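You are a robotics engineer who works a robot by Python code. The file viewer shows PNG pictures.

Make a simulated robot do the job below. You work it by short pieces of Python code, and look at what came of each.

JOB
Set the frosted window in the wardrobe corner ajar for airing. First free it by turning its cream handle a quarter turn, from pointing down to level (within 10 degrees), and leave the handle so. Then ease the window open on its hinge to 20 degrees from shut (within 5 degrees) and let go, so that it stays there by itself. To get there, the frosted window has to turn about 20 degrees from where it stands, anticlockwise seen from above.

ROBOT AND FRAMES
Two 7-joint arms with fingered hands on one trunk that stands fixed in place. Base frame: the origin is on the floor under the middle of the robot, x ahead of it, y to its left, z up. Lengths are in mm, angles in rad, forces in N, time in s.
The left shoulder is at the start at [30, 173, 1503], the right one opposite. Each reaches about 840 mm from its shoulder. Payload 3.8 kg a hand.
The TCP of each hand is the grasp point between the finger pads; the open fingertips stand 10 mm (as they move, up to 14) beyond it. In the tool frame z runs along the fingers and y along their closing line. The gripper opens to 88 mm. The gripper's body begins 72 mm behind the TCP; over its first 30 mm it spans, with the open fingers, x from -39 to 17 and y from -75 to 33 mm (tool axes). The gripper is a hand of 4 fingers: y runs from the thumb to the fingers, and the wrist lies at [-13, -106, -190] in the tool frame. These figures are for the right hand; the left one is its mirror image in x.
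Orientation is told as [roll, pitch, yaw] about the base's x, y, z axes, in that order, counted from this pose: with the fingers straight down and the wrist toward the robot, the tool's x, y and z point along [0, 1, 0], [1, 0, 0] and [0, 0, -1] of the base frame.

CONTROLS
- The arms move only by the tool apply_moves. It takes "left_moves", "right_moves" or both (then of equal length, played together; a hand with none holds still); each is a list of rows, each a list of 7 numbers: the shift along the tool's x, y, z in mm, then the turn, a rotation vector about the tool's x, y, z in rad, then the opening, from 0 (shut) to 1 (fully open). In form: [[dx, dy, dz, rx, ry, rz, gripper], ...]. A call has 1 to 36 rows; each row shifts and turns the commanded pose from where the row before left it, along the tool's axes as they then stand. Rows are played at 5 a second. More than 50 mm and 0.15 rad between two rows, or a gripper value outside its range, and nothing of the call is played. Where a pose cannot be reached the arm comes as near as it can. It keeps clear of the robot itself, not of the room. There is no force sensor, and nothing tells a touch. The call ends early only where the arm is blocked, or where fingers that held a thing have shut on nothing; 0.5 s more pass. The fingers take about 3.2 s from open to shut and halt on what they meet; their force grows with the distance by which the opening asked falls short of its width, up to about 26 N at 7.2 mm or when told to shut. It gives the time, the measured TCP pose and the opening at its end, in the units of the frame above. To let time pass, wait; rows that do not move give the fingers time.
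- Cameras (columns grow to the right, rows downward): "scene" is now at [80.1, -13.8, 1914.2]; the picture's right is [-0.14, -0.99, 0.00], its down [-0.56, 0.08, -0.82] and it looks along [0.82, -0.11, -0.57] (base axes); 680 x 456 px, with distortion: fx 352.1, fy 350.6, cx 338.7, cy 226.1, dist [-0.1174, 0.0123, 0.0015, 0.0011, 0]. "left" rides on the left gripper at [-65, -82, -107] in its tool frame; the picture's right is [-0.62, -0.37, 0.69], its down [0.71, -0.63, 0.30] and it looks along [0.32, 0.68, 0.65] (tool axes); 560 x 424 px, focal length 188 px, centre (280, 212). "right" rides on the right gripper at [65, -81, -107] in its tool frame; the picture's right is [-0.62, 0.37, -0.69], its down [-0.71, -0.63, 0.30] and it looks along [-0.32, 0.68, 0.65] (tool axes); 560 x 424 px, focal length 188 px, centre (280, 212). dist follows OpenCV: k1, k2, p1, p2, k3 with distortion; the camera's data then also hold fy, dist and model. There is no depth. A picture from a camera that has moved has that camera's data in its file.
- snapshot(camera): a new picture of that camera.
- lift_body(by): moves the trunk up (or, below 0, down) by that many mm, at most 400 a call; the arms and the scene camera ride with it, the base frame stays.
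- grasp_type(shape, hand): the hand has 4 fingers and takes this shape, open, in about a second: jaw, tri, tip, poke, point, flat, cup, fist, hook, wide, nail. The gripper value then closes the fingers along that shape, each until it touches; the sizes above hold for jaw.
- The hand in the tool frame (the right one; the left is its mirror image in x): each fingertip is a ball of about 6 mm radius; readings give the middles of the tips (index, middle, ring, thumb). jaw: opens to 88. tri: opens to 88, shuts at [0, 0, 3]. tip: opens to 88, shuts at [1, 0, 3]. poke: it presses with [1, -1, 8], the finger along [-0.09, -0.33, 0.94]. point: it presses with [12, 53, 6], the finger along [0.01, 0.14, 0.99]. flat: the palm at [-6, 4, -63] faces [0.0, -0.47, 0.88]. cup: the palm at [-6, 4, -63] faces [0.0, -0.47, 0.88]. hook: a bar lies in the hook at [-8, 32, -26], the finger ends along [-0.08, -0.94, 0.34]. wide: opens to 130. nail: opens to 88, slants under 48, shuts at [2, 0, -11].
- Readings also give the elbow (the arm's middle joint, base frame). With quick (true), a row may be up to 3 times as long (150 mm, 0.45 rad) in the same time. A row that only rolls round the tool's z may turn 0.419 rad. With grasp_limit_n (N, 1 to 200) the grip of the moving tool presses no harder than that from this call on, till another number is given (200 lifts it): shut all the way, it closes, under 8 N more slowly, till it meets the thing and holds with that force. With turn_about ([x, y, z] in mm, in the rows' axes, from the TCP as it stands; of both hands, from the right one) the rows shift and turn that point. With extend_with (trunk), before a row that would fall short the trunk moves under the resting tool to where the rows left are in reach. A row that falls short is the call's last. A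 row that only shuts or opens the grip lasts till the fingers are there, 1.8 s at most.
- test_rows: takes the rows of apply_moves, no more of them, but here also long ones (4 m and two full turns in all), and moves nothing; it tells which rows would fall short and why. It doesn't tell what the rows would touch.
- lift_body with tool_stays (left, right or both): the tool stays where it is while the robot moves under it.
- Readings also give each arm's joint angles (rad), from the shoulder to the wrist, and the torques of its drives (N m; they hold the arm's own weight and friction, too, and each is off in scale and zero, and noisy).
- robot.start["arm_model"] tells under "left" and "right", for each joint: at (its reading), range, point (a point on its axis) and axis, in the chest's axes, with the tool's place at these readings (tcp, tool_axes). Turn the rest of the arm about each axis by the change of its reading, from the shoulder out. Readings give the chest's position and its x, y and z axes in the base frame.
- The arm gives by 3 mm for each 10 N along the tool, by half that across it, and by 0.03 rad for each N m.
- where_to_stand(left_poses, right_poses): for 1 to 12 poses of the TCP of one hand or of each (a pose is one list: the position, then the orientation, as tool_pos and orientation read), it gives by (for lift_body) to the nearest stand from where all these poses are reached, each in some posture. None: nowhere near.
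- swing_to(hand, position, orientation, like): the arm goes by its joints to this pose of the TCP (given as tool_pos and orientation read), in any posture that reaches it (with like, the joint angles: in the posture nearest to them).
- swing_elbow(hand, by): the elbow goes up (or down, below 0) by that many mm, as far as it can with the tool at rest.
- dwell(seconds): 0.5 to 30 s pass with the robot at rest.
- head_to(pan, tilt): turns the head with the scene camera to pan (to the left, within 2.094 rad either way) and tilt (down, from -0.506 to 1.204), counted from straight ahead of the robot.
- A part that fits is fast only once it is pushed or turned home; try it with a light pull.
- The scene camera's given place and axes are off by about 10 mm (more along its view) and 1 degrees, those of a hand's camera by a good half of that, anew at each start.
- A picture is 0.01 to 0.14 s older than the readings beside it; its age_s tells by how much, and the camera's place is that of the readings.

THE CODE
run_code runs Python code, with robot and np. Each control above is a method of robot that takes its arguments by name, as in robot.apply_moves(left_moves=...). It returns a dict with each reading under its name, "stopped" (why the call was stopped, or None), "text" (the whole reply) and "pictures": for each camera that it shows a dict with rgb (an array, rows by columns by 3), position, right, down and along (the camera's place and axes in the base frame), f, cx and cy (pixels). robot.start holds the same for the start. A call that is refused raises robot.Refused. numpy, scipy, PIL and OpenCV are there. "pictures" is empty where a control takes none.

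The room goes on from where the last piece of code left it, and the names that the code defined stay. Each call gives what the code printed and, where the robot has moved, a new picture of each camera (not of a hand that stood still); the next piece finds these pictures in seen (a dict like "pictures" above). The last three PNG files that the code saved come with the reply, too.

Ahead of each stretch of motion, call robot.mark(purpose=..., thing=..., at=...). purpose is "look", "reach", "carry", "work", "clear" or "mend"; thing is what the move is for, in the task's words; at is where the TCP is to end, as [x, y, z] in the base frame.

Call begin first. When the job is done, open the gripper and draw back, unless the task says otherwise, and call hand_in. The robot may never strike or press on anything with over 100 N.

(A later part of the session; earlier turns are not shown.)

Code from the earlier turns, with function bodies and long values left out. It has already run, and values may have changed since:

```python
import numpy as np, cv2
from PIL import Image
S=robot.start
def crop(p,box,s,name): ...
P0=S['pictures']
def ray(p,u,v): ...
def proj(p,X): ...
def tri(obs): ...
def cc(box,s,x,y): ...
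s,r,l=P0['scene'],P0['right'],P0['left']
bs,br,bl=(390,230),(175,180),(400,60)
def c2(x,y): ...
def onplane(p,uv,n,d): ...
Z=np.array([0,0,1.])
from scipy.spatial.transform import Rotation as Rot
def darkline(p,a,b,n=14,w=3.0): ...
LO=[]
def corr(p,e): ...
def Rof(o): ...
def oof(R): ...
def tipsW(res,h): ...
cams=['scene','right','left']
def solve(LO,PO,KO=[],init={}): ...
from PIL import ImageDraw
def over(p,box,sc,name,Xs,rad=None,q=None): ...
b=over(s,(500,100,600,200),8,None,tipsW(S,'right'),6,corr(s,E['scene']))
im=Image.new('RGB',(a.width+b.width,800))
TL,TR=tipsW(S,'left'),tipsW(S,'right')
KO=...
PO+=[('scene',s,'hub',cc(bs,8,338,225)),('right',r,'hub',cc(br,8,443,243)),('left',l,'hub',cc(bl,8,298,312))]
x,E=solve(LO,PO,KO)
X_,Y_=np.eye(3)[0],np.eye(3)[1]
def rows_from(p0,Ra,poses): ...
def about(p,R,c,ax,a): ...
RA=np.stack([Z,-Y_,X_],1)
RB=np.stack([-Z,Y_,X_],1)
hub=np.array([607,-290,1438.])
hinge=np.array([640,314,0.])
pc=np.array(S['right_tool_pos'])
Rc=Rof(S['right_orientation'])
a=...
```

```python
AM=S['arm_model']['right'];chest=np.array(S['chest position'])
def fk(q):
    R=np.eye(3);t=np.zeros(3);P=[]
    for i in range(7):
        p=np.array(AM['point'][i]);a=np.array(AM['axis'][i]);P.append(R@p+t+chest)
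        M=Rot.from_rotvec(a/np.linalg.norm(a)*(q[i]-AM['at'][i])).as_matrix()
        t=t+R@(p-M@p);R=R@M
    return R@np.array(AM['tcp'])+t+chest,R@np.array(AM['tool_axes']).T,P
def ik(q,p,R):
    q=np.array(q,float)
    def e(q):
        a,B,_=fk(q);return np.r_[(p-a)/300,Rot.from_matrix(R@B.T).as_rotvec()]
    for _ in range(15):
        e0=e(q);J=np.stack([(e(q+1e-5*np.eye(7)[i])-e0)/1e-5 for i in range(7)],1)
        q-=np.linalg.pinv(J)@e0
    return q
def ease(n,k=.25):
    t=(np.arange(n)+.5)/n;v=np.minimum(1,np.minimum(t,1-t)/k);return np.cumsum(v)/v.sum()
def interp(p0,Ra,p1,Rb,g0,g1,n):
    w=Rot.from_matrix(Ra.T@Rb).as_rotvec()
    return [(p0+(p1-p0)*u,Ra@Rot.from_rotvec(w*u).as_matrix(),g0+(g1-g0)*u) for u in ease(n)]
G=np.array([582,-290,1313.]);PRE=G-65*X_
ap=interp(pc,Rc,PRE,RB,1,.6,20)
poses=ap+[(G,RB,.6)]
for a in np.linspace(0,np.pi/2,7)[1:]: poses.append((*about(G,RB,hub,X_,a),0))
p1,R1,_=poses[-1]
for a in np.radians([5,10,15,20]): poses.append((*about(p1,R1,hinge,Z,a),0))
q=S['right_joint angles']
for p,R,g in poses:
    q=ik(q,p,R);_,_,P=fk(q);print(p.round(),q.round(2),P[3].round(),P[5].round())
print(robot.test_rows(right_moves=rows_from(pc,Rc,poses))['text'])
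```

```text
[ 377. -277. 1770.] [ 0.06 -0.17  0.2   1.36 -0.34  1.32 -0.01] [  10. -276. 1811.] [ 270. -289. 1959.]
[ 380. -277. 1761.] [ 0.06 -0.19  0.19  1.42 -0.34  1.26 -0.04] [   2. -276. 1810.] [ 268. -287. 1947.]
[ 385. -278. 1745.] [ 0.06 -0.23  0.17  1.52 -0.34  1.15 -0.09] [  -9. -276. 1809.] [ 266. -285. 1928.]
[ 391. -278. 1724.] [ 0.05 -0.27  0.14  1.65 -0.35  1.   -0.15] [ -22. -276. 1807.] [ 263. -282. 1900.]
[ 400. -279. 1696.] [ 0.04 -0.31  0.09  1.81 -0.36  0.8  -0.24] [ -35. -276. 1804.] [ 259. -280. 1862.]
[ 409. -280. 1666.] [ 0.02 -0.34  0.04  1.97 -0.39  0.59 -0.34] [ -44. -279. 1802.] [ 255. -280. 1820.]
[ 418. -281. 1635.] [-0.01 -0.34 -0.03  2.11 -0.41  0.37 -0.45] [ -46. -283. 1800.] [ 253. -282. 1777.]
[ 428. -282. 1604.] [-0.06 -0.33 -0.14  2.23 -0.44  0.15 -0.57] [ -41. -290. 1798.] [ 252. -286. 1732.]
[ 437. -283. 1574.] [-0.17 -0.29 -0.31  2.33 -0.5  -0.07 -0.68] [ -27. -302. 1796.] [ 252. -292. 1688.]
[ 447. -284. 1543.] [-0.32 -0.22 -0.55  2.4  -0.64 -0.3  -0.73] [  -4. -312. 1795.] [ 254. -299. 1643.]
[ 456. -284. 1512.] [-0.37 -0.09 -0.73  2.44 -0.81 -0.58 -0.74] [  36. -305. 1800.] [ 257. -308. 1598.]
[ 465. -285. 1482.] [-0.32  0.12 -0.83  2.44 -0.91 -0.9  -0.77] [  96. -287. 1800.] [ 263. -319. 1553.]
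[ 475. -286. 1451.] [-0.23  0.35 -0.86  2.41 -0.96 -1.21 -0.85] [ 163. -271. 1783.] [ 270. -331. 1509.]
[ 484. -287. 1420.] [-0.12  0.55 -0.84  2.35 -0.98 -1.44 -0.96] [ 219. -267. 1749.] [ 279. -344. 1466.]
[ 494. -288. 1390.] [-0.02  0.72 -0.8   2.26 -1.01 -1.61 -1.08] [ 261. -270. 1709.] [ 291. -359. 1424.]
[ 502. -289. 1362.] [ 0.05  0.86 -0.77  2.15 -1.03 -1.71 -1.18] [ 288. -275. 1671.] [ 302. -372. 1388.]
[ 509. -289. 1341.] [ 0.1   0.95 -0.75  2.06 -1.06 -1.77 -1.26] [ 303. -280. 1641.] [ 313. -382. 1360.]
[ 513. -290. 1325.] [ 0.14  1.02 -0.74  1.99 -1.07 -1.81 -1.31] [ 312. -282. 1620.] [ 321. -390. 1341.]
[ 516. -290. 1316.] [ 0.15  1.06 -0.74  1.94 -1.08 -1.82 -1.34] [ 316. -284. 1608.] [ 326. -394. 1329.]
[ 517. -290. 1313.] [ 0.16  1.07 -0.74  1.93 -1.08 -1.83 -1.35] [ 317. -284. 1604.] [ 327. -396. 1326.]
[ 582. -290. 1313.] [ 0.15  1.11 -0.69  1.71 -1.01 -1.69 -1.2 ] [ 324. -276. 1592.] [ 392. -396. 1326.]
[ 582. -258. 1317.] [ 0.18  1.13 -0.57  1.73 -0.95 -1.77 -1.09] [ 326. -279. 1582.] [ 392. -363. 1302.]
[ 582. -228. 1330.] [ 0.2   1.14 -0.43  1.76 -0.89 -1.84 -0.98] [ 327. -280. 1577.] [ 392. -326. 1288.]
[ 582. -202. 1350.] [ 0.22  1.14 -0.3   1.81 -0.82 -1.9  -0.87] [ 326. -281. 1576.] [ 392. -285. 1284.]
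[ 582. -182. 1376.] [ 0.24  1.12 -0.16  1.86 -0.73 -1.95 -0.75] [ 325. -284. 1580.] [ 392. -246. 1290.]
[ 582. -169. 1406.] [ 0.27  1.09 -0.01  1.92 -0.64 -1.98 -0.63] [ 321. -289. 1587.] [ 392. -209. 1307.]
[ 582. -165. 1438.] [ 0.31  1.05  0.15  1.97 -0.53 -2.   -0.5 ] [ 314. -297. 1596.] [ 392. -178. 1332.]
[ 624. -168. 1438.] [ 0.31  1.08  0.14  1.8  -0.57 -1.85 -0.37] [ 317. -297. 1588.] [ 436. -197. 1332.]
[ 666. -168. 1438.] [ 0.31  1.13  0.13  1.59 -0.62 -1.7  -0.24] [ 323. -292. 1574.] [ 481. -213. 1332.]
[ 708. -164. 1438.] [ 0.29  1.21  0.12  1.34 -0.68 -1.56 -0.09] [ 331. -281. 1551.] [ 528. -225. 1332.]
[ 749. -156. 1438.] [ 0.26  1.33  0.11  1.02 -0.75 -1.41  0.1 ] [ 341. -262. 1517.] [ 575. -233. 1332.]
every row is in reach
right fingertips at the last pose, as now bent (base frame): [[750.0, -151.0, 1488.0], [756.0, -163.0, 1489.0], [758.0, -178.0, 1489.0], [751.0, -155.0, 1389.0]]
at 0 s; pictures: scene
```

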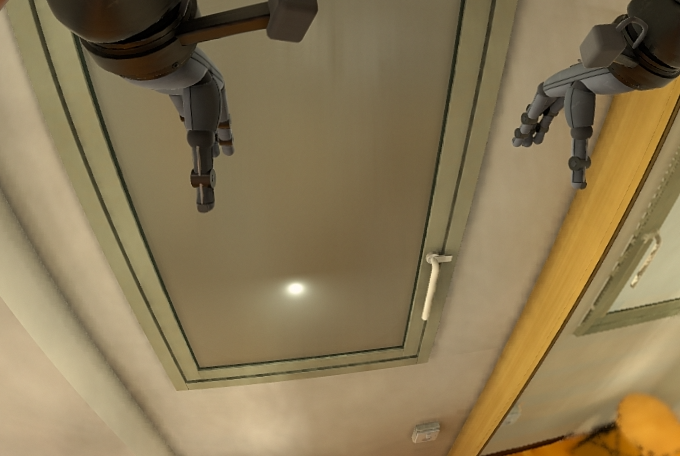

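```python
def show(o):
    for k in ['stopped','clock','right_tool_pos','right_orientation','right_finger_gap','right_fingertips','right_joint angles','right_joint torques','right_elbow','chest position']: print(k,o.get(k))
robot.mark(purpose='reach',thing='cream handle of the frosted window',at=G.tolist())
o1=robot.apply_moves(right_moves=rows_from(pc,Rc,ap));show(o1)
cmd=(PRE.copy(),RB.copy())
print(Rof(o1['right_orientation']).round(3))
```

```text
stopped None
clock 4.5
right_tool_pos [517.8, -290.4, 1312.4]
right_orientation [-1.571, -0.002, 1.567]
right_finger_gap 53.2
right_fingertips [[5.1, 32.3, 2.8], [-9.3, 32.5, 2.5], [-23.1, 33.1, 0.1], [-0.6, -32.9, 3.3]]
right_joint angles [0.243, 1.012, -0.621, 1.929, -1.15, -1.737, -1.395]
right_joint torques [-4.86, -13.79, -0.64, -1.29, 0.18, -0.68, 0.05]
right_elbow [306.3, -309.2, 1610.8]
chest position [-0.2, 0.4, 1503.7]
[[ 0.     0.004  1.   ]
 [ 0.002  1.    -0.004]
 [-1.     0.002  0.   ]]
at 4 s; pictures: scene, right
```

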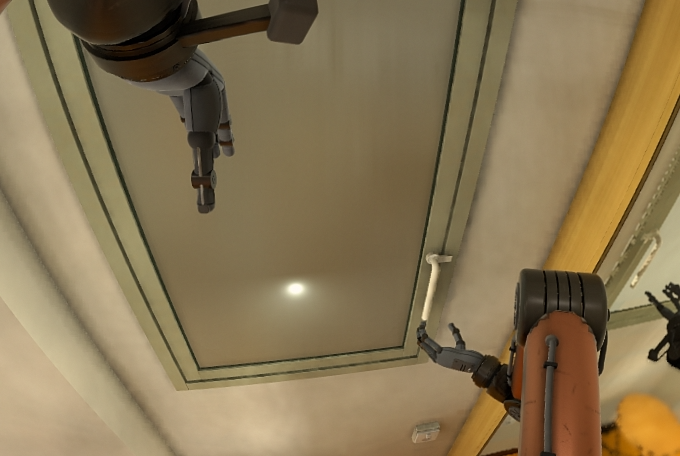

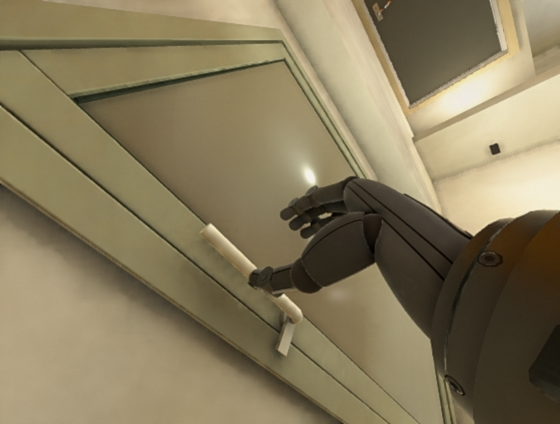

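```python
P1=dict(seen);P1['left']=robot.snapshot(camera='left')['pictures']['left']
r1=P1['right']
Xs=[np.array(a) for a in [[606.6,-289.9,1437.8],[581.6,-290.1,1272.4],[599.9,-331,1437.6],[581.6,-290.1,1437.8]]]
over(r1,(180,190,330,370),6,'a.png',Xs+list(tipsW(o1,'right')),None,corr(r1,E['right']))
crop(r1,(0,0,560,424),2,'b.png')
a=over(P1['scene'],(400,240,490,380),7,None,Xs+list(tipsW(o1,'right')),None,corr(P1['scene'],E['scene']))
b=over(P1['left'],(420,60,520,200),7,None,Xs+list(tipsW(o1,'right')),None,corr(P1['left'],E['left']))
def side(ims,name):
    im=Image.new('RGB',(sum(i.width for i in ims),max(i.height for i in ims)));w=0
    for i in ims: im.paste(i,(w,0));w+=i.width
    im.save(name)
side([a,b],'c.png')
```

```text
at 4 s; pictures: a.png, b.png, c.png
```

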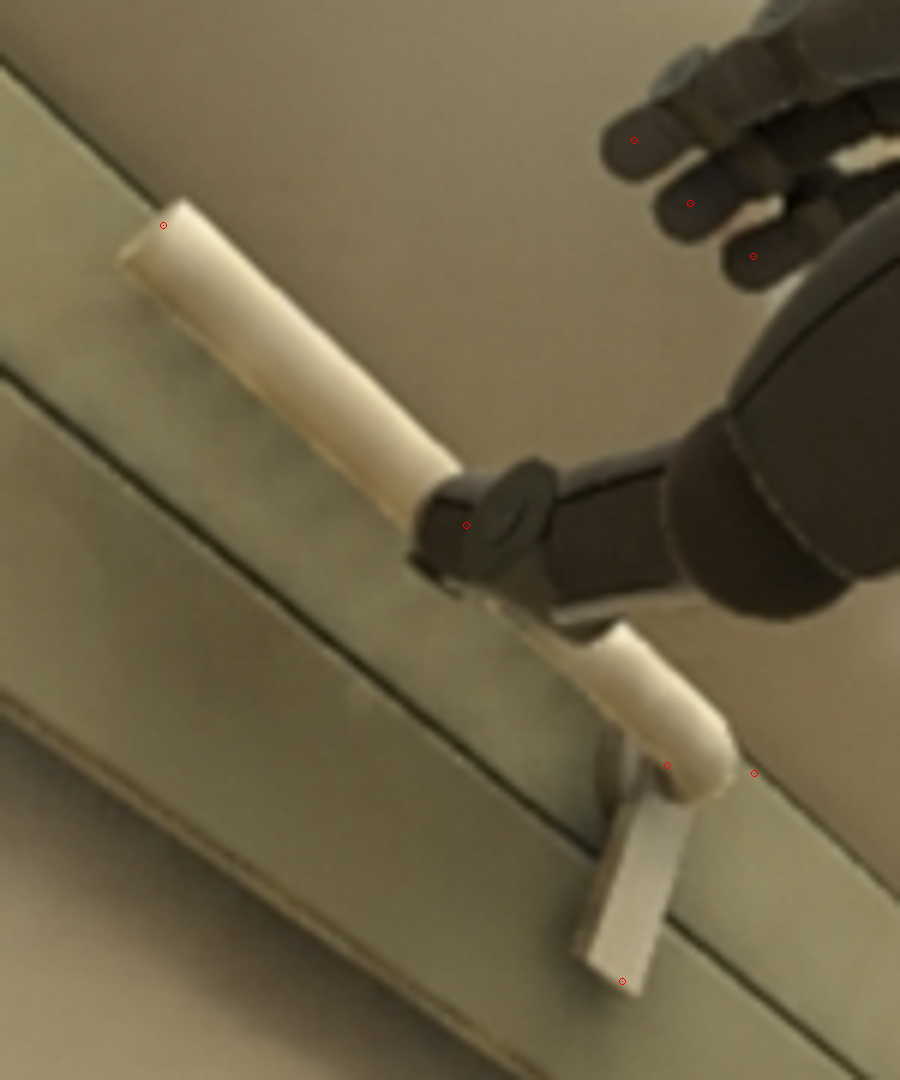

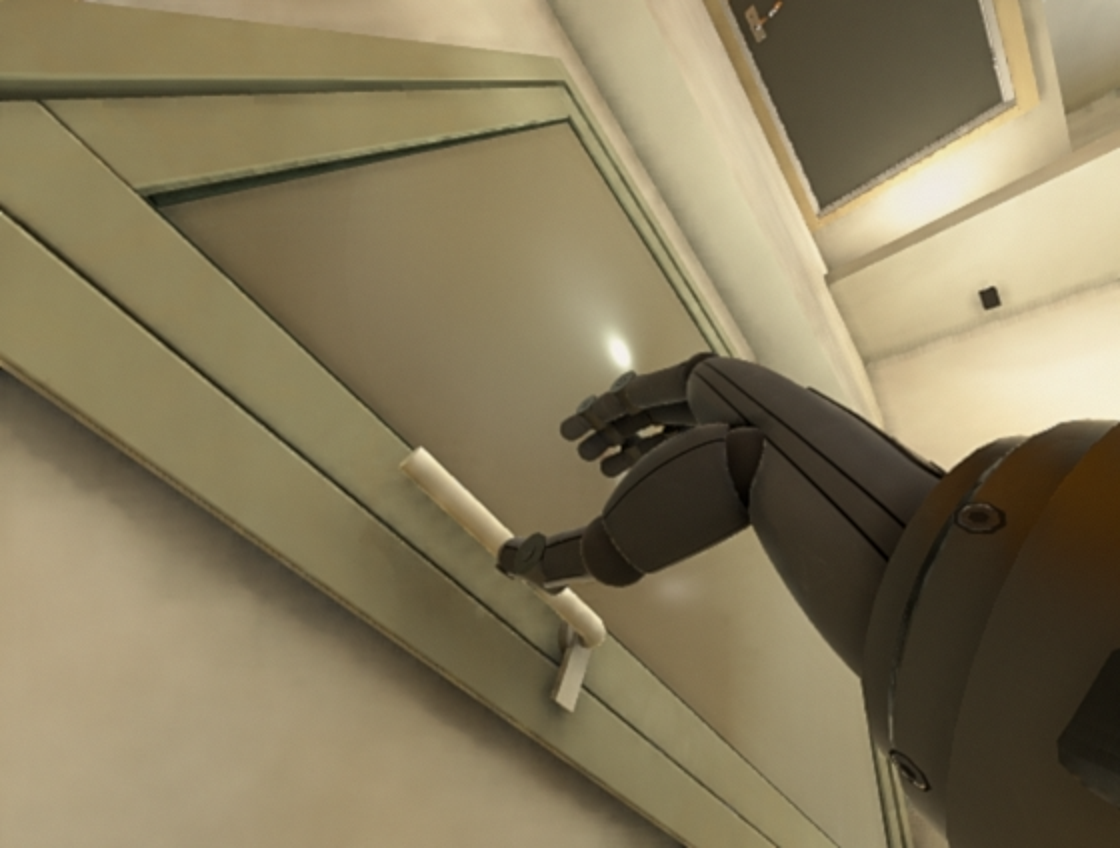

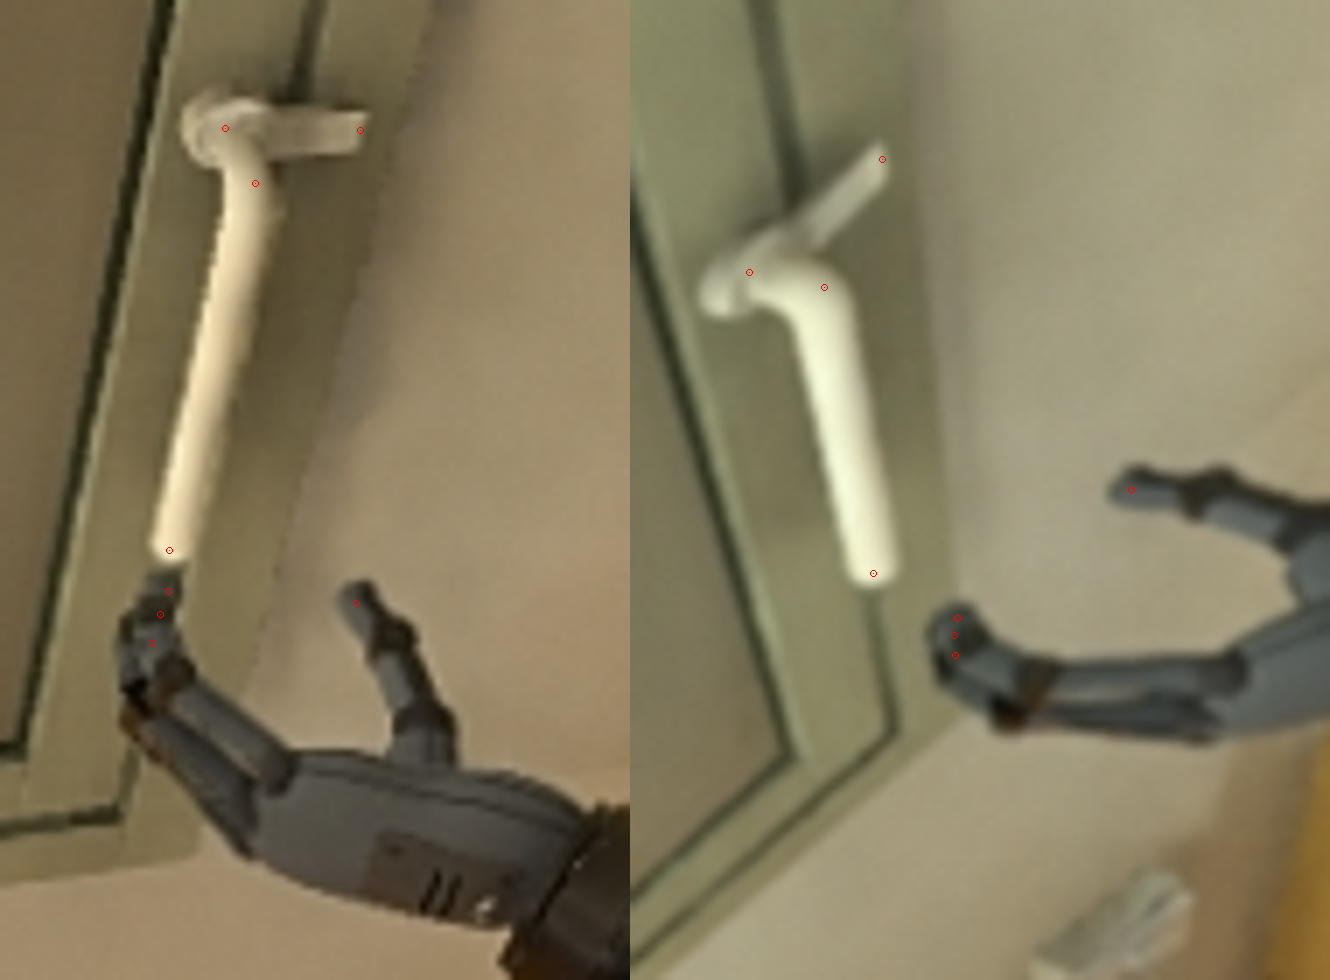

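```python
b1=(180,190)
PO+=[('right',r1,'tip',cc(b1,6,152,230)),('right',r1,'tongue',cc(b1,6,610,975)),('right',r1,'hub',cc(b1,6,668,762))]
T1=tipsW(o1,'right')
KO+=[('right',r1,T1[0],cc(b1,6,637,146),1.),('right',r1,T1[1],cc(b1,6,689,208),1.),('right',r1,T1[2],cc(b1,6,754,260),1.),
('scene',P1['scene'],T1[3],cc((400,240),7,357,600),1.),('scene',P1['scene'],T1[2],cc((400,240),7,165,584),1.),
('left',P1['left'],T1[3],cc((420,60),7,1132-630,487),1.),('left',P1['left'],T1[2],cc((420,60),7,957-630,620),1.)]
LO+=[('right',r1,'gasL',darkline(r1,c2(577,132),c2(705,335),10,2.5)),('right',r1,'gapL',darkline(r1,c2(575,100),c2(720,335),10,2.))]
x,E=solve(LO,PO,KO)
q1=corr(r1,E['right'])
for uv in [(185,198),(120,260),(460,470),(410,535),(622,620),(575,668)]:
    o,d=ray(q1,*cc(b1,6,*uv));c=x[33:35];print(np.cross(d[:2]/np.linalg.norm(d[:2]),c-o[:2]).round(1))
```

```text
scene [-1.8 -6.3 -0.7] [-1.26  0.56 -0.05]
right [-2.9  4.5 -8. ] [ 0.46  0.05 -0.07]
left [-0.1  0.4 -2.8] [ 0.61 -0.21  0.31]
d,psi,yl,yr,zb,g,gl,gr,gb [ 610.547   -0.001  311.136 -310.585 1071.811    8.959  268.532 -267.975 1114.989] [1.426 0.002 1.534 1.891 3.49  0.498 1.468 1.706 3.256]
hub [ 606.4 -289.4 1437.6] [1.  1.  1.1]
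socket [ 596.1 -423.4  564.9] [ 6.4  6.1 20.5]
tip [ 582.8 -291.3 1271.1] [1.2 0.9 0.9]
tongue [ 601.1 -331.4 1435.8] [1.  1.  1.1]
rms 0.5140271557875311
-6.8
7.0
-5.4
8.6
-5.8
6.5
at 4 s; pictures: none, as the robot has not moved
```

```python
hub=np.array([606,-290.4,1436.5]);G=np.array([582.5,-290.4,1312.])
poses=interp(cmd[0],cmd[1],G,RB,.6,.42,6)+[(G,RB,0.)]
robot.mark(purpose='reach',thing='cream handle of the frosted window',at=G.tolist())
o2=robot.apply_moves(right_moves=rows_from(*cmd,poses));show(o2)
cmd=(G.copy(),RB.copy())
def snaps(): return {c:robot.snapshot(camera=c)['pictures'][c] for c in cams}
P2=snaps()
over(P2['right'],(150,160,370,380),4,'a.png',list(tipsW(o2,'right')),None,corr(P2['right'],E['right']))
side([over(P2['scene'],(400,240,490,380),7,None,[]),over(P2['left'],(420,60,520,200),7,None,[])],'c.png')
```

```text
stopped None
clock 7.9
right_tool_pos [584.6, -291.7, 1311.8]
right_orientation [-1.572, 0.001, 1.566]
right_finger_gap 5.6
right_fingertips [[6.4, 6.8, 2.7], [-8.8, 7.8, 3.5], [-23.0, 9.1, 1.2], [1.0, -10.7, 2.4]]
right_joint angles [0.229, 1.061, -0.569, 1.702, -1.082, -1.606, -1.244]
right_joint torques [-3.45, -14.0, -1.08, -1.7, 0.01, -0.58, 0.18]
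right_elbow [314.3, -300.0, 1599.2]
chest position [1.6, -0.5, 1503.9]
at 8 s; pictures: scene, right, a.png, c.png
```

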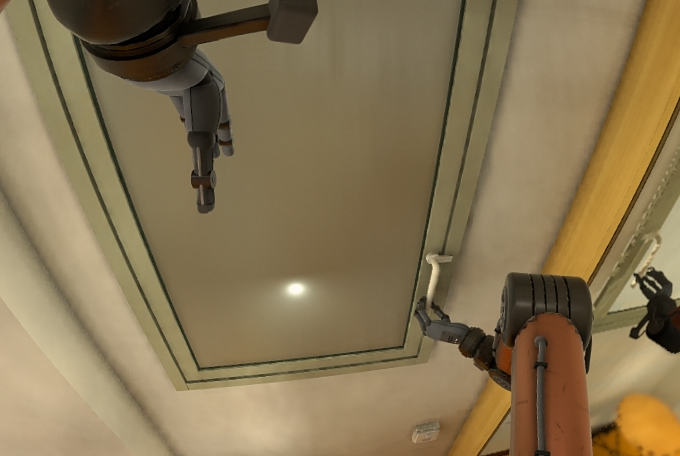

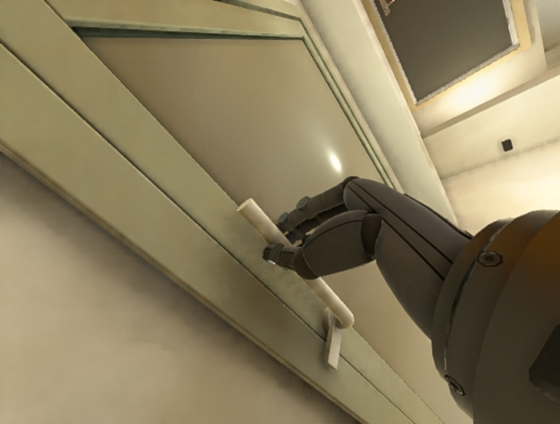

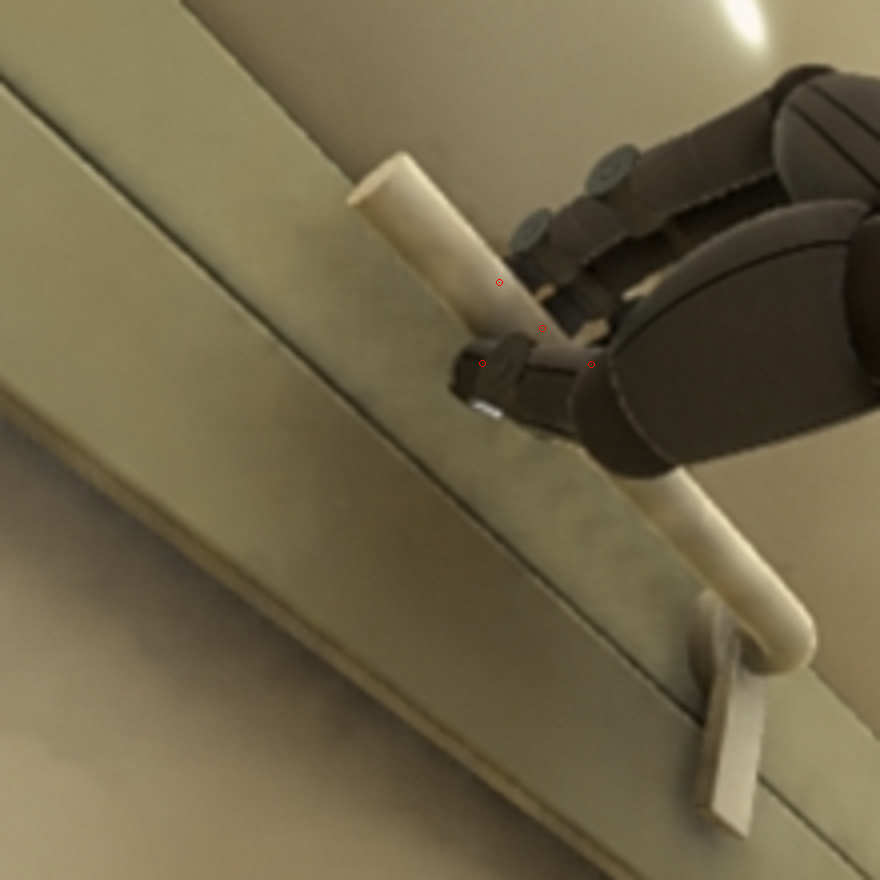

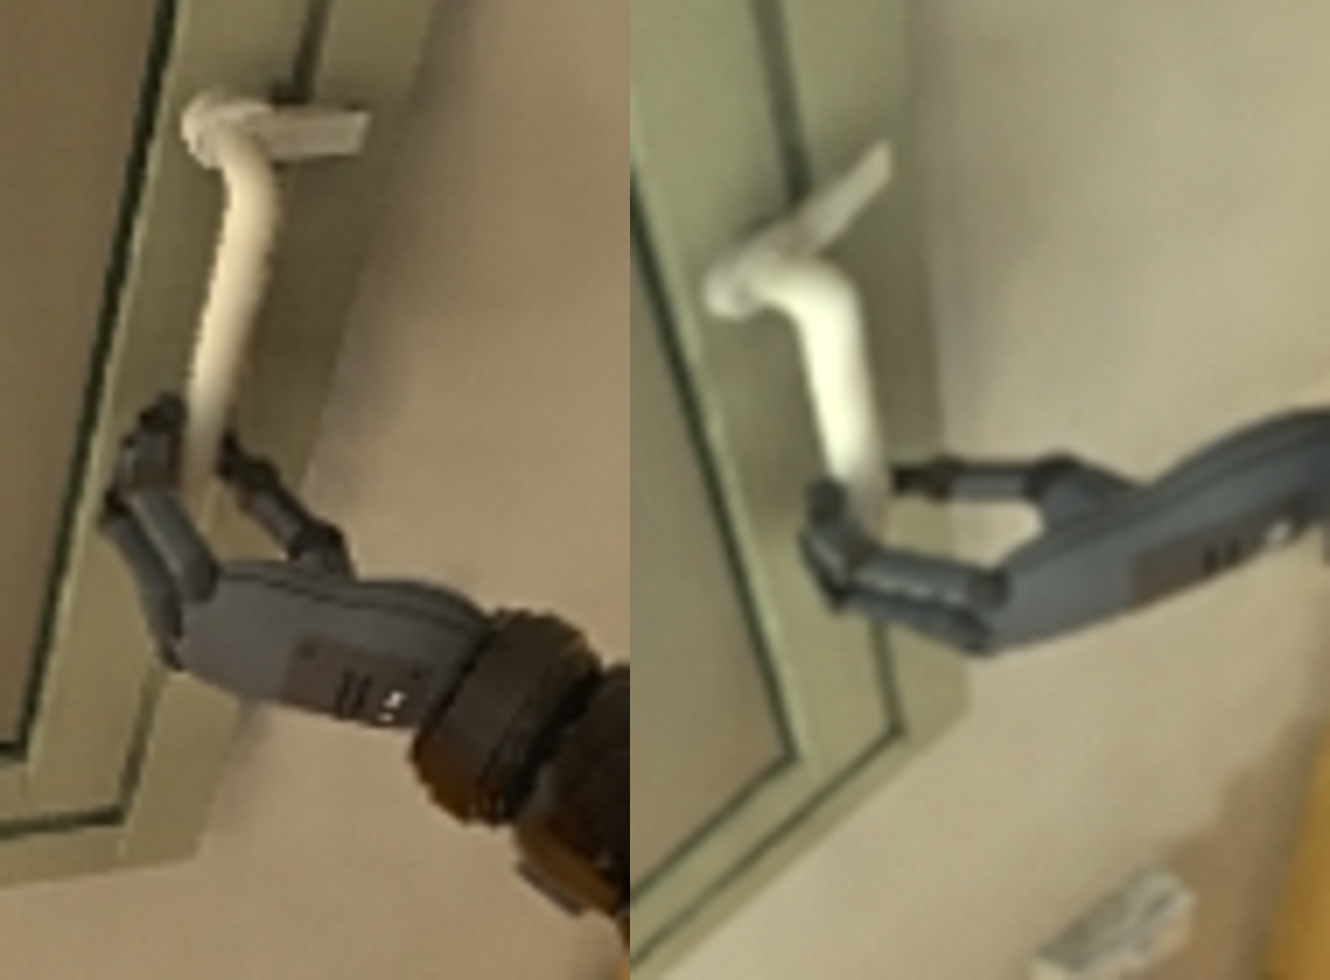

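```python
r2=P2['right'];b2=(150,160)
PO+=[('right',r2,'tip',cc(b2,4,376,179)),('right',r2,'tongue',cc(b2,4,725,820))]
x,E=solve(LO,PO,KO)
obs=[(r1,b1,6,[(185,198),(120,260),(460,470),(410,535),(622,620),(575,668)]),(r2,b2,4,[(405,152),(347,204),(505,262),(470,332),(683,467),(620,484),(800,605),(735,620)])]
for p,b,k,uvs in obs:
    q1=corr(p,E['right'])
    for uv in uvs:
        o,d=ray(q1,*cc(b,k,*uv));c=x[33:35];d=d[:2]/np.linalg.norm(d[:2]);w=c-o[:2];print((d[0]*w[1]-d[1]*w[0]).round(1),end=' ')
    print()
turn=[(*about(G,RB,hub,X_,u*np.pi/2),0) for u in ease(22,.2)]
print(robot.test_rows(right_moves=rows_from(*cmd,turn))['text'])
```

```text
scene [-1.7 -6.3 -0.7] [-1.24  0.54 -0.06]
right [-2.9  4.2 -9.1] [ 0.44  0.07 -0.06]
left [-0.1  0.3 -3.2] [ 0.59 -0.23  0.29]
d,psi,yl,yr,zb,g,gl,gr,gb [ 609.818   -0.001  310.549 -310.258 1073.452    8.887  267.953 -267.664 1116.639] [1.434 0.002 1.523 1.928 3.531 0.496 1.453 1.739 3.285]
hub [ 606.4 -289.5 1437.9] [1.  1.  1.1]
socket [ 595.5 -422.6  567.7] [ 6.3  6.  20.4]
tip [ 584.1 -291.9 1270.8] [1.2 0.9 0.9]
tongue [ 601.9 -332.  1435.6] [1.  1.  1.2]
rms 0.5344910098431591
-7.8 6.1 -6.4 7.8 -6.8 5.7 
-6.5 7.7 -6.7 7.7 -5.7 7.1 -4.4 9.7 
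every row is in reach
right fingertips at the last pose, as now bent (base frame): [[586.0, -160.0, 1445.0], [586.0, -175.0, 1446.0], [584.0, -189.0, 1447.0], [585.0, -165.0, 1427.0]]
at 8 s; pictures: scene
```

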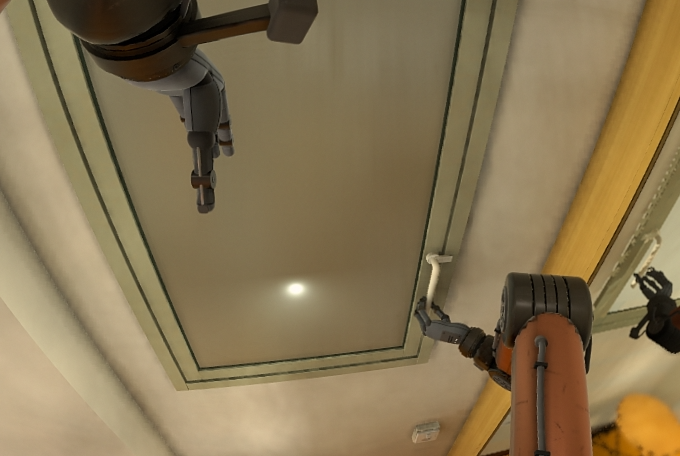

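```python
hub=np.array([606,-290.4,1436.5])
turn=[(*about(G,RB,hub,X_,u*np.pi/2),0) for u in ease(22,.2)]
robot.mark(purpose='work',thing='cream handle of the frosted window',at=turn[-1][0].tolist())
o3=robot.apply_moves(right_moves=rows_from(*cmd,turn));show(o3)
cmd=turn[-1][:2];print(cmd[0],Rof(o3['right_orientation']).round(3))
P3=snaps()
over(P3['right'],(150,160,370,380),4,'a.png',list(tipsW(o3,'right')),None,corr(P3['right'],E['right']))
side([over(P3['scene'],(340,220,470,340),6,None,[]),over(P3['left'],(370,60,480,180),6,None,[])],'c.png')
```

```text
stopped None
clock 12.6
right_tool_pos [589.0, -168.5, 1435.4]
right_orientation [-1.153, -1.563, 1.145]
right_finger_gap 5.0
right_fingertips [[4.7, 4.8, 3.2], [-9.3, 6.5, 3.6], [-23.1, 7.5, -0.4], [0.1, -9.9, 2.2]]
right_joint angles [0.611, 1.15, 0.504, 1.96, -0.791, -1.806, -0.756]
right_joint torques [-7.44, -13.05, 6.0, 1.64, -1.76, -0.67, 0.29]
right_elbow [291.8, -363.7, 1547.3]
chest position [2.6, -1.2, 1504.2]
[ 582.5 -165.9 1436.5] [[ 0.008  0.003  1.   ]
 [ 1.     0.007 -0.008]
 [-0.007  1.    -0.003]]
at 13 s; pictures: scene, right, a.png, c.png
```

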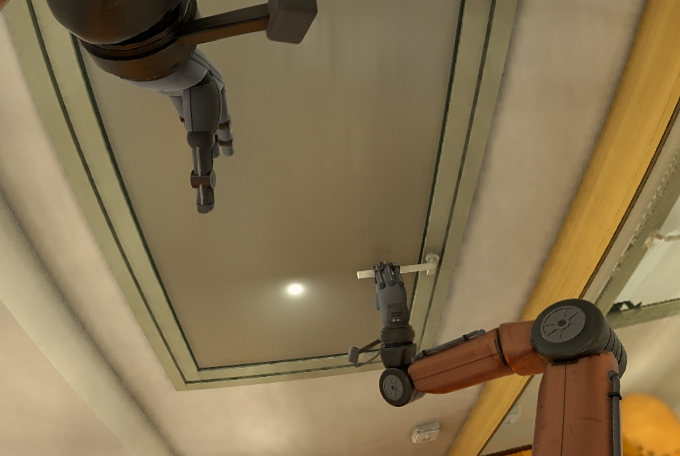

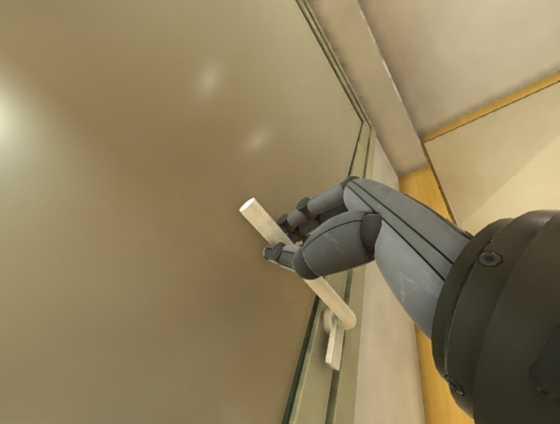

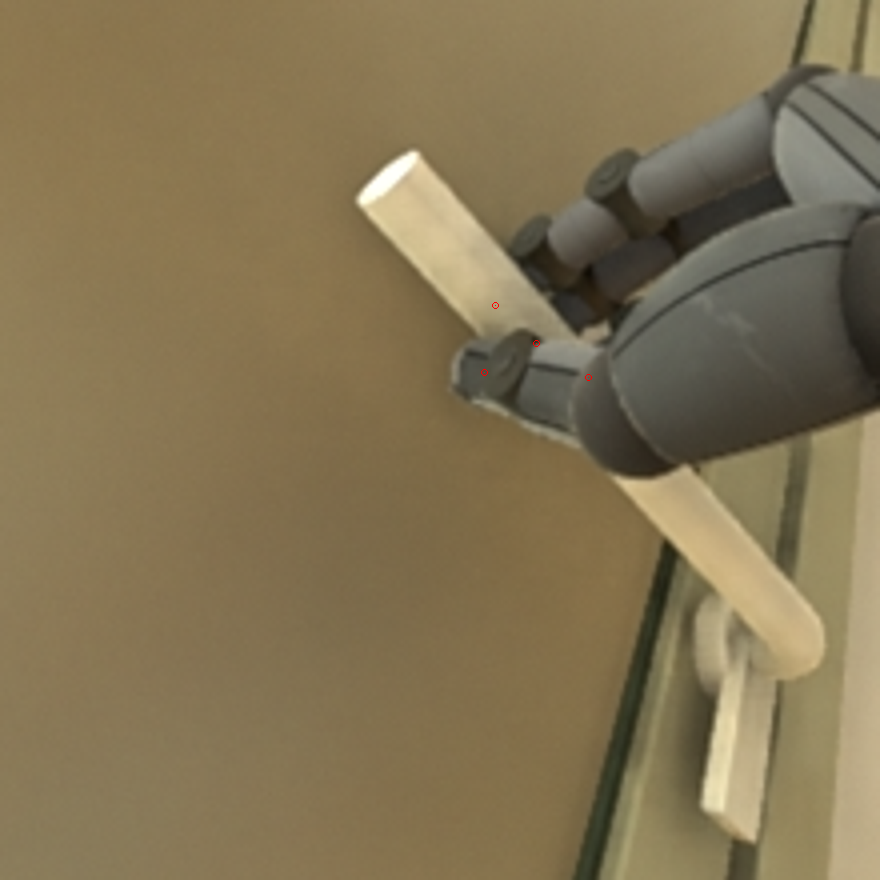

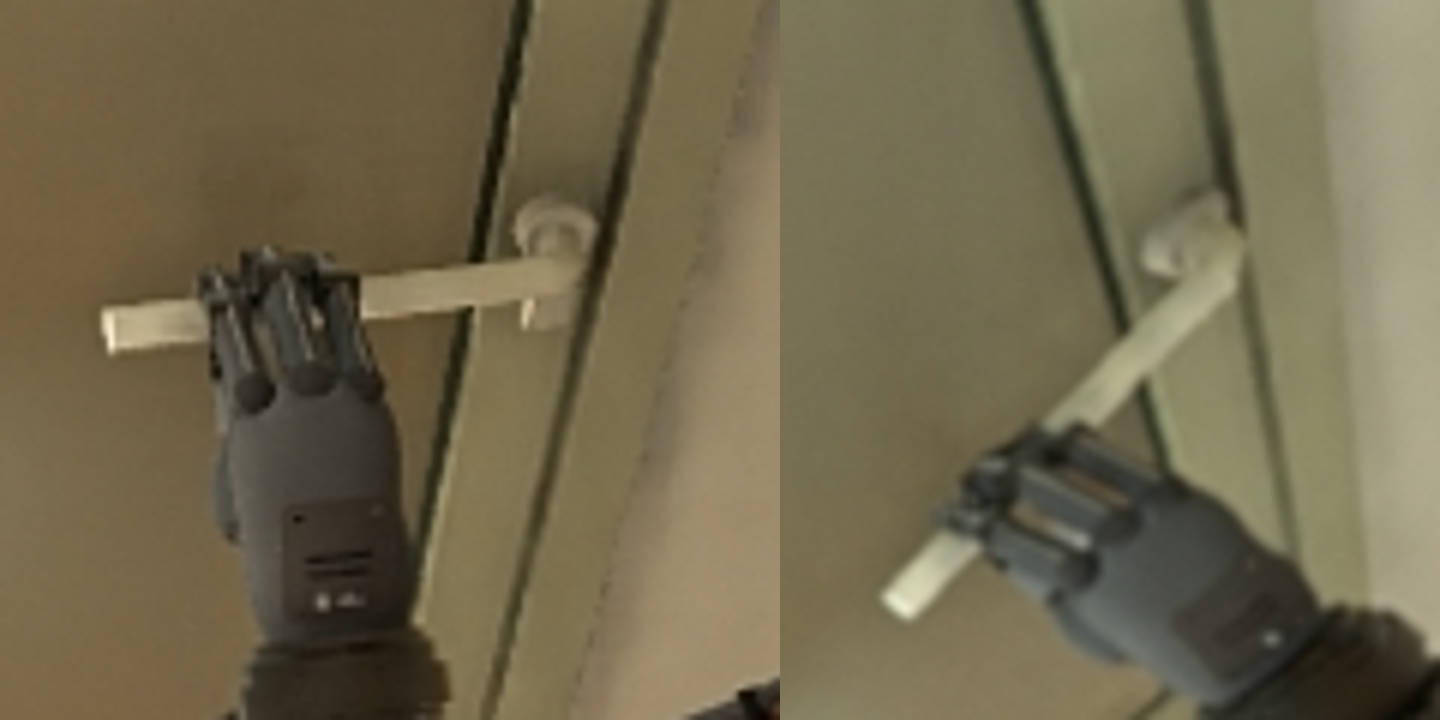

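```python
print('lever tip',tri([(corr(P3['scene'],E['scene']),cc((340,220),6,108,331)),(corr(P3['left'],E['left']),cc((370,60),6,897-780,606)),(corr(P3['right'],E['right']),cc(b2,4,388,178))]))
hinge=np.array([645,310,0.])
p3,R3=cmd
push=[(*about(p3+X_*4*min(1,u*4),R3,hinge,Z,u*np.radians(8)),0) for u in ease(12,.25)]
end=about(p3+4*X_,R3,hinge,Z,np.radians(20))
print(robot.test_rows(right_moves=rows_from(*cmd,push+[(*end,0)]))['text'])
robot.mark(purpose='work',thing='frosted window',at=end[0].tolist())
o4=robot.apply_moves(right_moves=rows_from(*cmd,push));show(o4)
cmd=push[-1][:2];print(cmd[0],Rof(o4['right_orientation']).round(3))
P4=snaps()
over(P4['right'],(150,160,370,380),4,'a.png',list(tipsW(o4,'right')),None,corr(P4['right'],E['right']))
side([over(P4['scene'],(340,200,470,320),6,None,[]),over(P4['left'],(350,50,460,170),6,None,[])],'c.png')
```

```text
lever tip (array([ 583.8, -126.7, 1434.7]), [0.4, 0.6, 0.6])
every row is in reach
right fingertips at the last pose, as now bent (base frame): [[754.0, -152.0, 1443.0], [759.0, -165.0, 1445.0], [761.0, -179.0, 1446.0], [755.0, -157.0, 1428.0]]
stopped None
clock 15.4
right_tool_pos [651.7, -169.6, 1438.6]
right_orientation [3.037, -1.567, -2.897]
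right_finger_gap 0.6
right_fingertips [[5.2, 1.2, 2.0], [-7.5, 1.7, 0.9], [-23.3, 2.8, -2.3], [-1.3, 0.2, -0.9]]
right_joint angles [0.569, 1.187, 0.489, 1.665, -0.846, -1.58, -0.489]
right_joint torques [-6.84, -17.39, 6.98, -2.83, -0.36, -0.87, 0.01]
right_elbow [303.9, -349.8, 1536.3]
chest position [-0.9, -0.3, 1503.7]
[ 653.30179673 -169.41020032 1436.5       ] [[-0.14  -0.004  0.99 ]
 [ 0.99  -0.001  0.14 ]
 [ 0.     1.     0.004]]
at 15 s; pictures: scene, right, left, a.png, c.png
```

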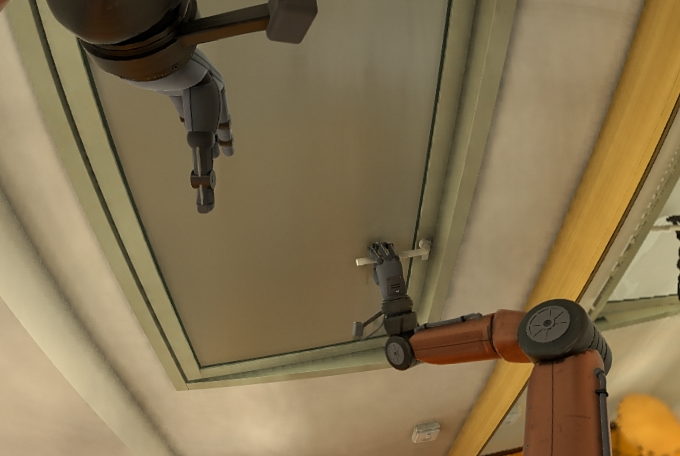

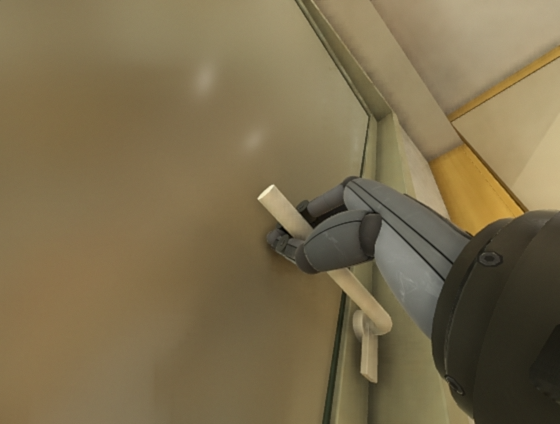

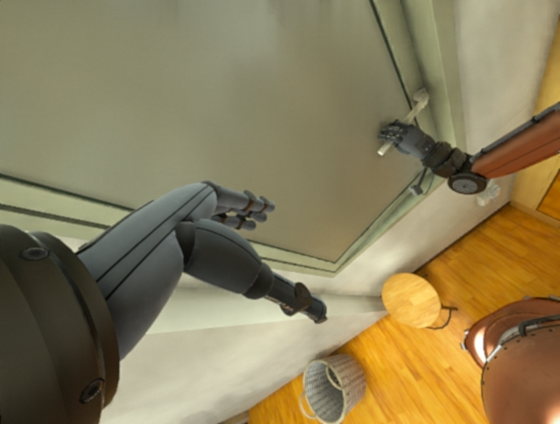

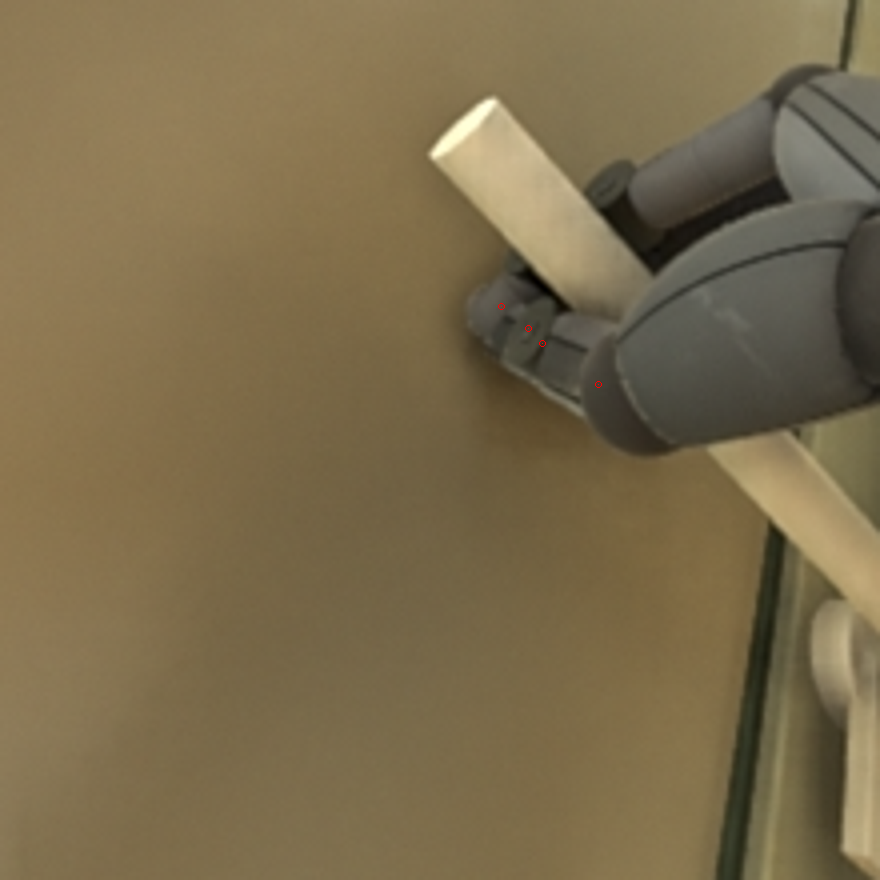

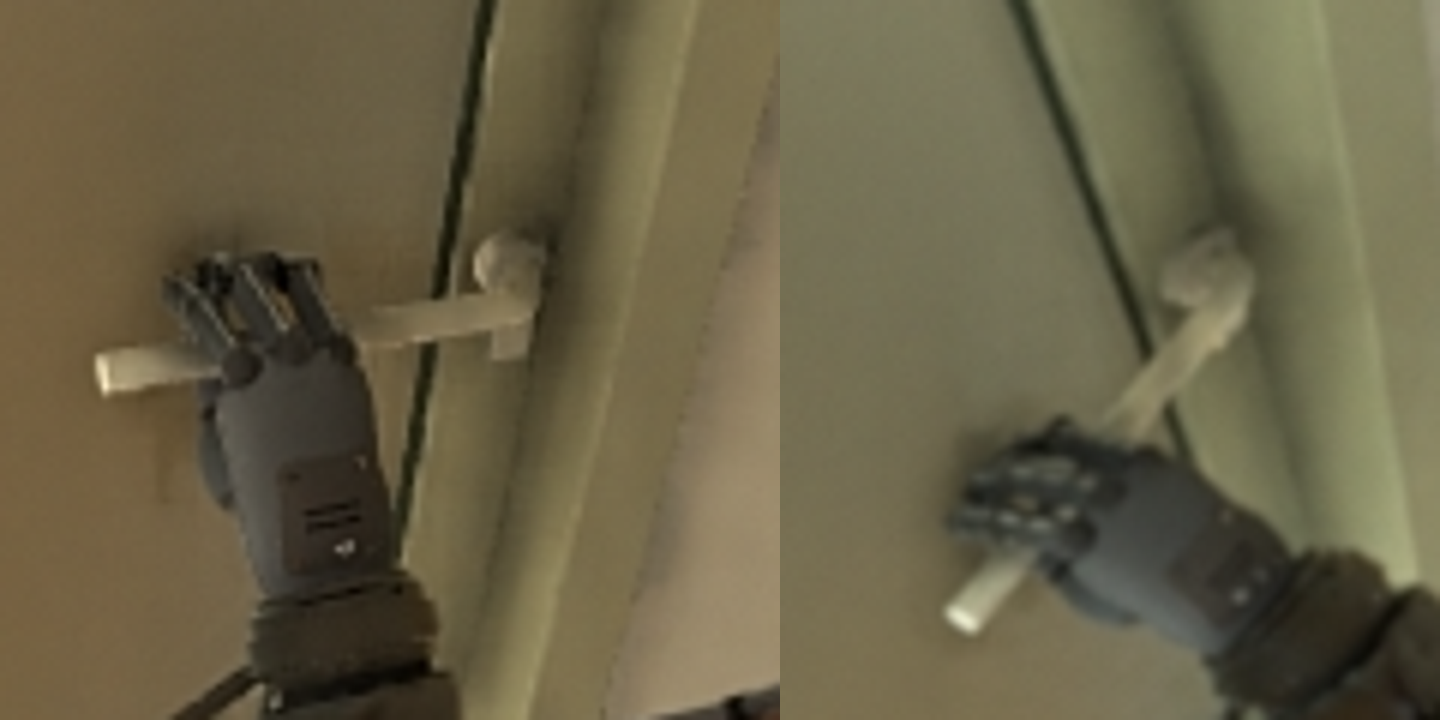

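```python
t4=tri([(corr(P4['scene'],E['scene']),cc((340,200),6,103,375)),(corr(P4['left'],E['left']),cc((350,50),6,960-780,620)),(corr(P4['right'],E['right']),cc(b2,4,463,127))]);print('lever tip',t4)
R4=Rof(o4['right_orientation']);print('in tool',R4.T@(t4[0]-o4['right_tool_pos']))
d,psi,yl,yr,zb,g,gl,gr,gb=x[18:27]
def sash_angle(p,c,a,b,n=14):
    q=corr(p,E[c]);uv=darkline(p,a,b,n,2.5)
    W=np.array([onplane(q,u,Z,gb) for u in uv]);k=np.polyfit(W[:,1],W[:,0],1)
    return round(np.degrees(-np.arctan(k[0])),2),np.polyval(k,gl).round(1),np.std(W[:,0]-np.polyval(k,W[:,1])).round(2),len(W)
print('shut',sash_angle(s,'scene',c2(410,736),c2(795,694)),sash_angle(l,'left',c2(683,517),c2(875,346)))
print('now',sash_angle(P4['scene'],'scene',(206,366),(345,342)))
crop(P4['scene'],(160,280,460,410),4,'a.png')
```

```text
lever tip (array([ 619.4, -131. , 1436. ]), [0.8, 0.9, 0.9])
in tool [ 42.72856611  -2.51649566 -26.60727133]
shut (np.float64(-0.03), np.float64(619.0), np.float64(0.17), 14) (np.float64(-0.11), np.float64(619.4), np.float64(0.74), 14)
now (np.float64(4.47), np.float64(622.2), np.float64(0.18), 14)
at 15 s; pictures: a.png
```

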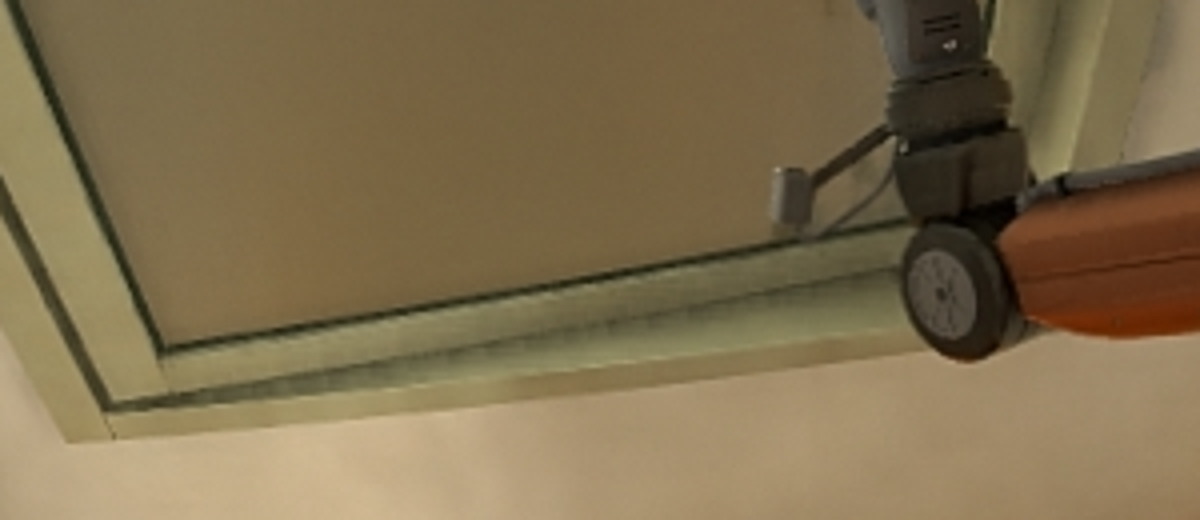

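```python
hinge=np.array([652,311,0.])
p4,R4c=cmd
push=[(about(p4,R4c,hinge,Z,u*np.radians(15.3))[0],about(p4,R4c,hinge,Z,u*np.radians(12))[1],0) for u in ease(22,.25)]
t=robot.test_rows(right_moves=rows_from(*cmd,push));print(t['text'])
print('wrist',push[-1][0]+push[-1][1]@np.array([-13,-106,-190]))
if 'every row is in reach' in t['text']:
    robot.mark(purpose='work',thing='frosted window',at=push[-1][0].tolist())
    o5=robot.apply_moves(right_moves=rows_from(*cmd,push));show(o5)
    cmd=push[-1][:2];print(cmd[0],Rof(o5['right_orientation']).round(3))
    P5=snaps()
    crop(P5['scene'],(160,180,460,410),4,'a.png')
    crop(P5['left'],(280,50,460,290),4,'c.png')
```

```text
every row is in reach
right fingertips at the last pose, as now bent (base frame): [[781.0, -147.0, 1439.0], [784.0, -159.0, 1439.0], [786.0, -175.0, 1441.0], [780.0, -154.0, 1438.0]]
wrist [ 605.9276264  -229.23954485 1330.5       ]
stopped None
clock 20.0
right_tool_pos [778.5, -154.2, 1436.3]
right_orientation [2.753, -1.566, -2.399]
right_finger_gap 0.0
right_fingertips [[4.6, -2.1, 1.9], [-9.1, -0.2, 1.5], [-23.3, 2.8, -2.3], [-1.9, 1.0, 0.1]]
right_joint angles [0.34, 1.484, 0.414, 0.745, -1.03, -1.206, 0.124]
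right_joint torques [-9.57, -20.67, 4.88, -5.06, 0.26, -0.95, 0.03]
right_elbow [339.0, -261.1, 1467.8]
chest position [-0.5, -0.5, 1503.7]
[ 780.02296248 -152.03971355 1436.5       ] [[-0.347 -0.004  0.938]
 [ 0.938 -0.003  0.347]
 [ 0.002  1.     0.004]]
at 20 s; pictures: scene, right, a.png, c.png
```

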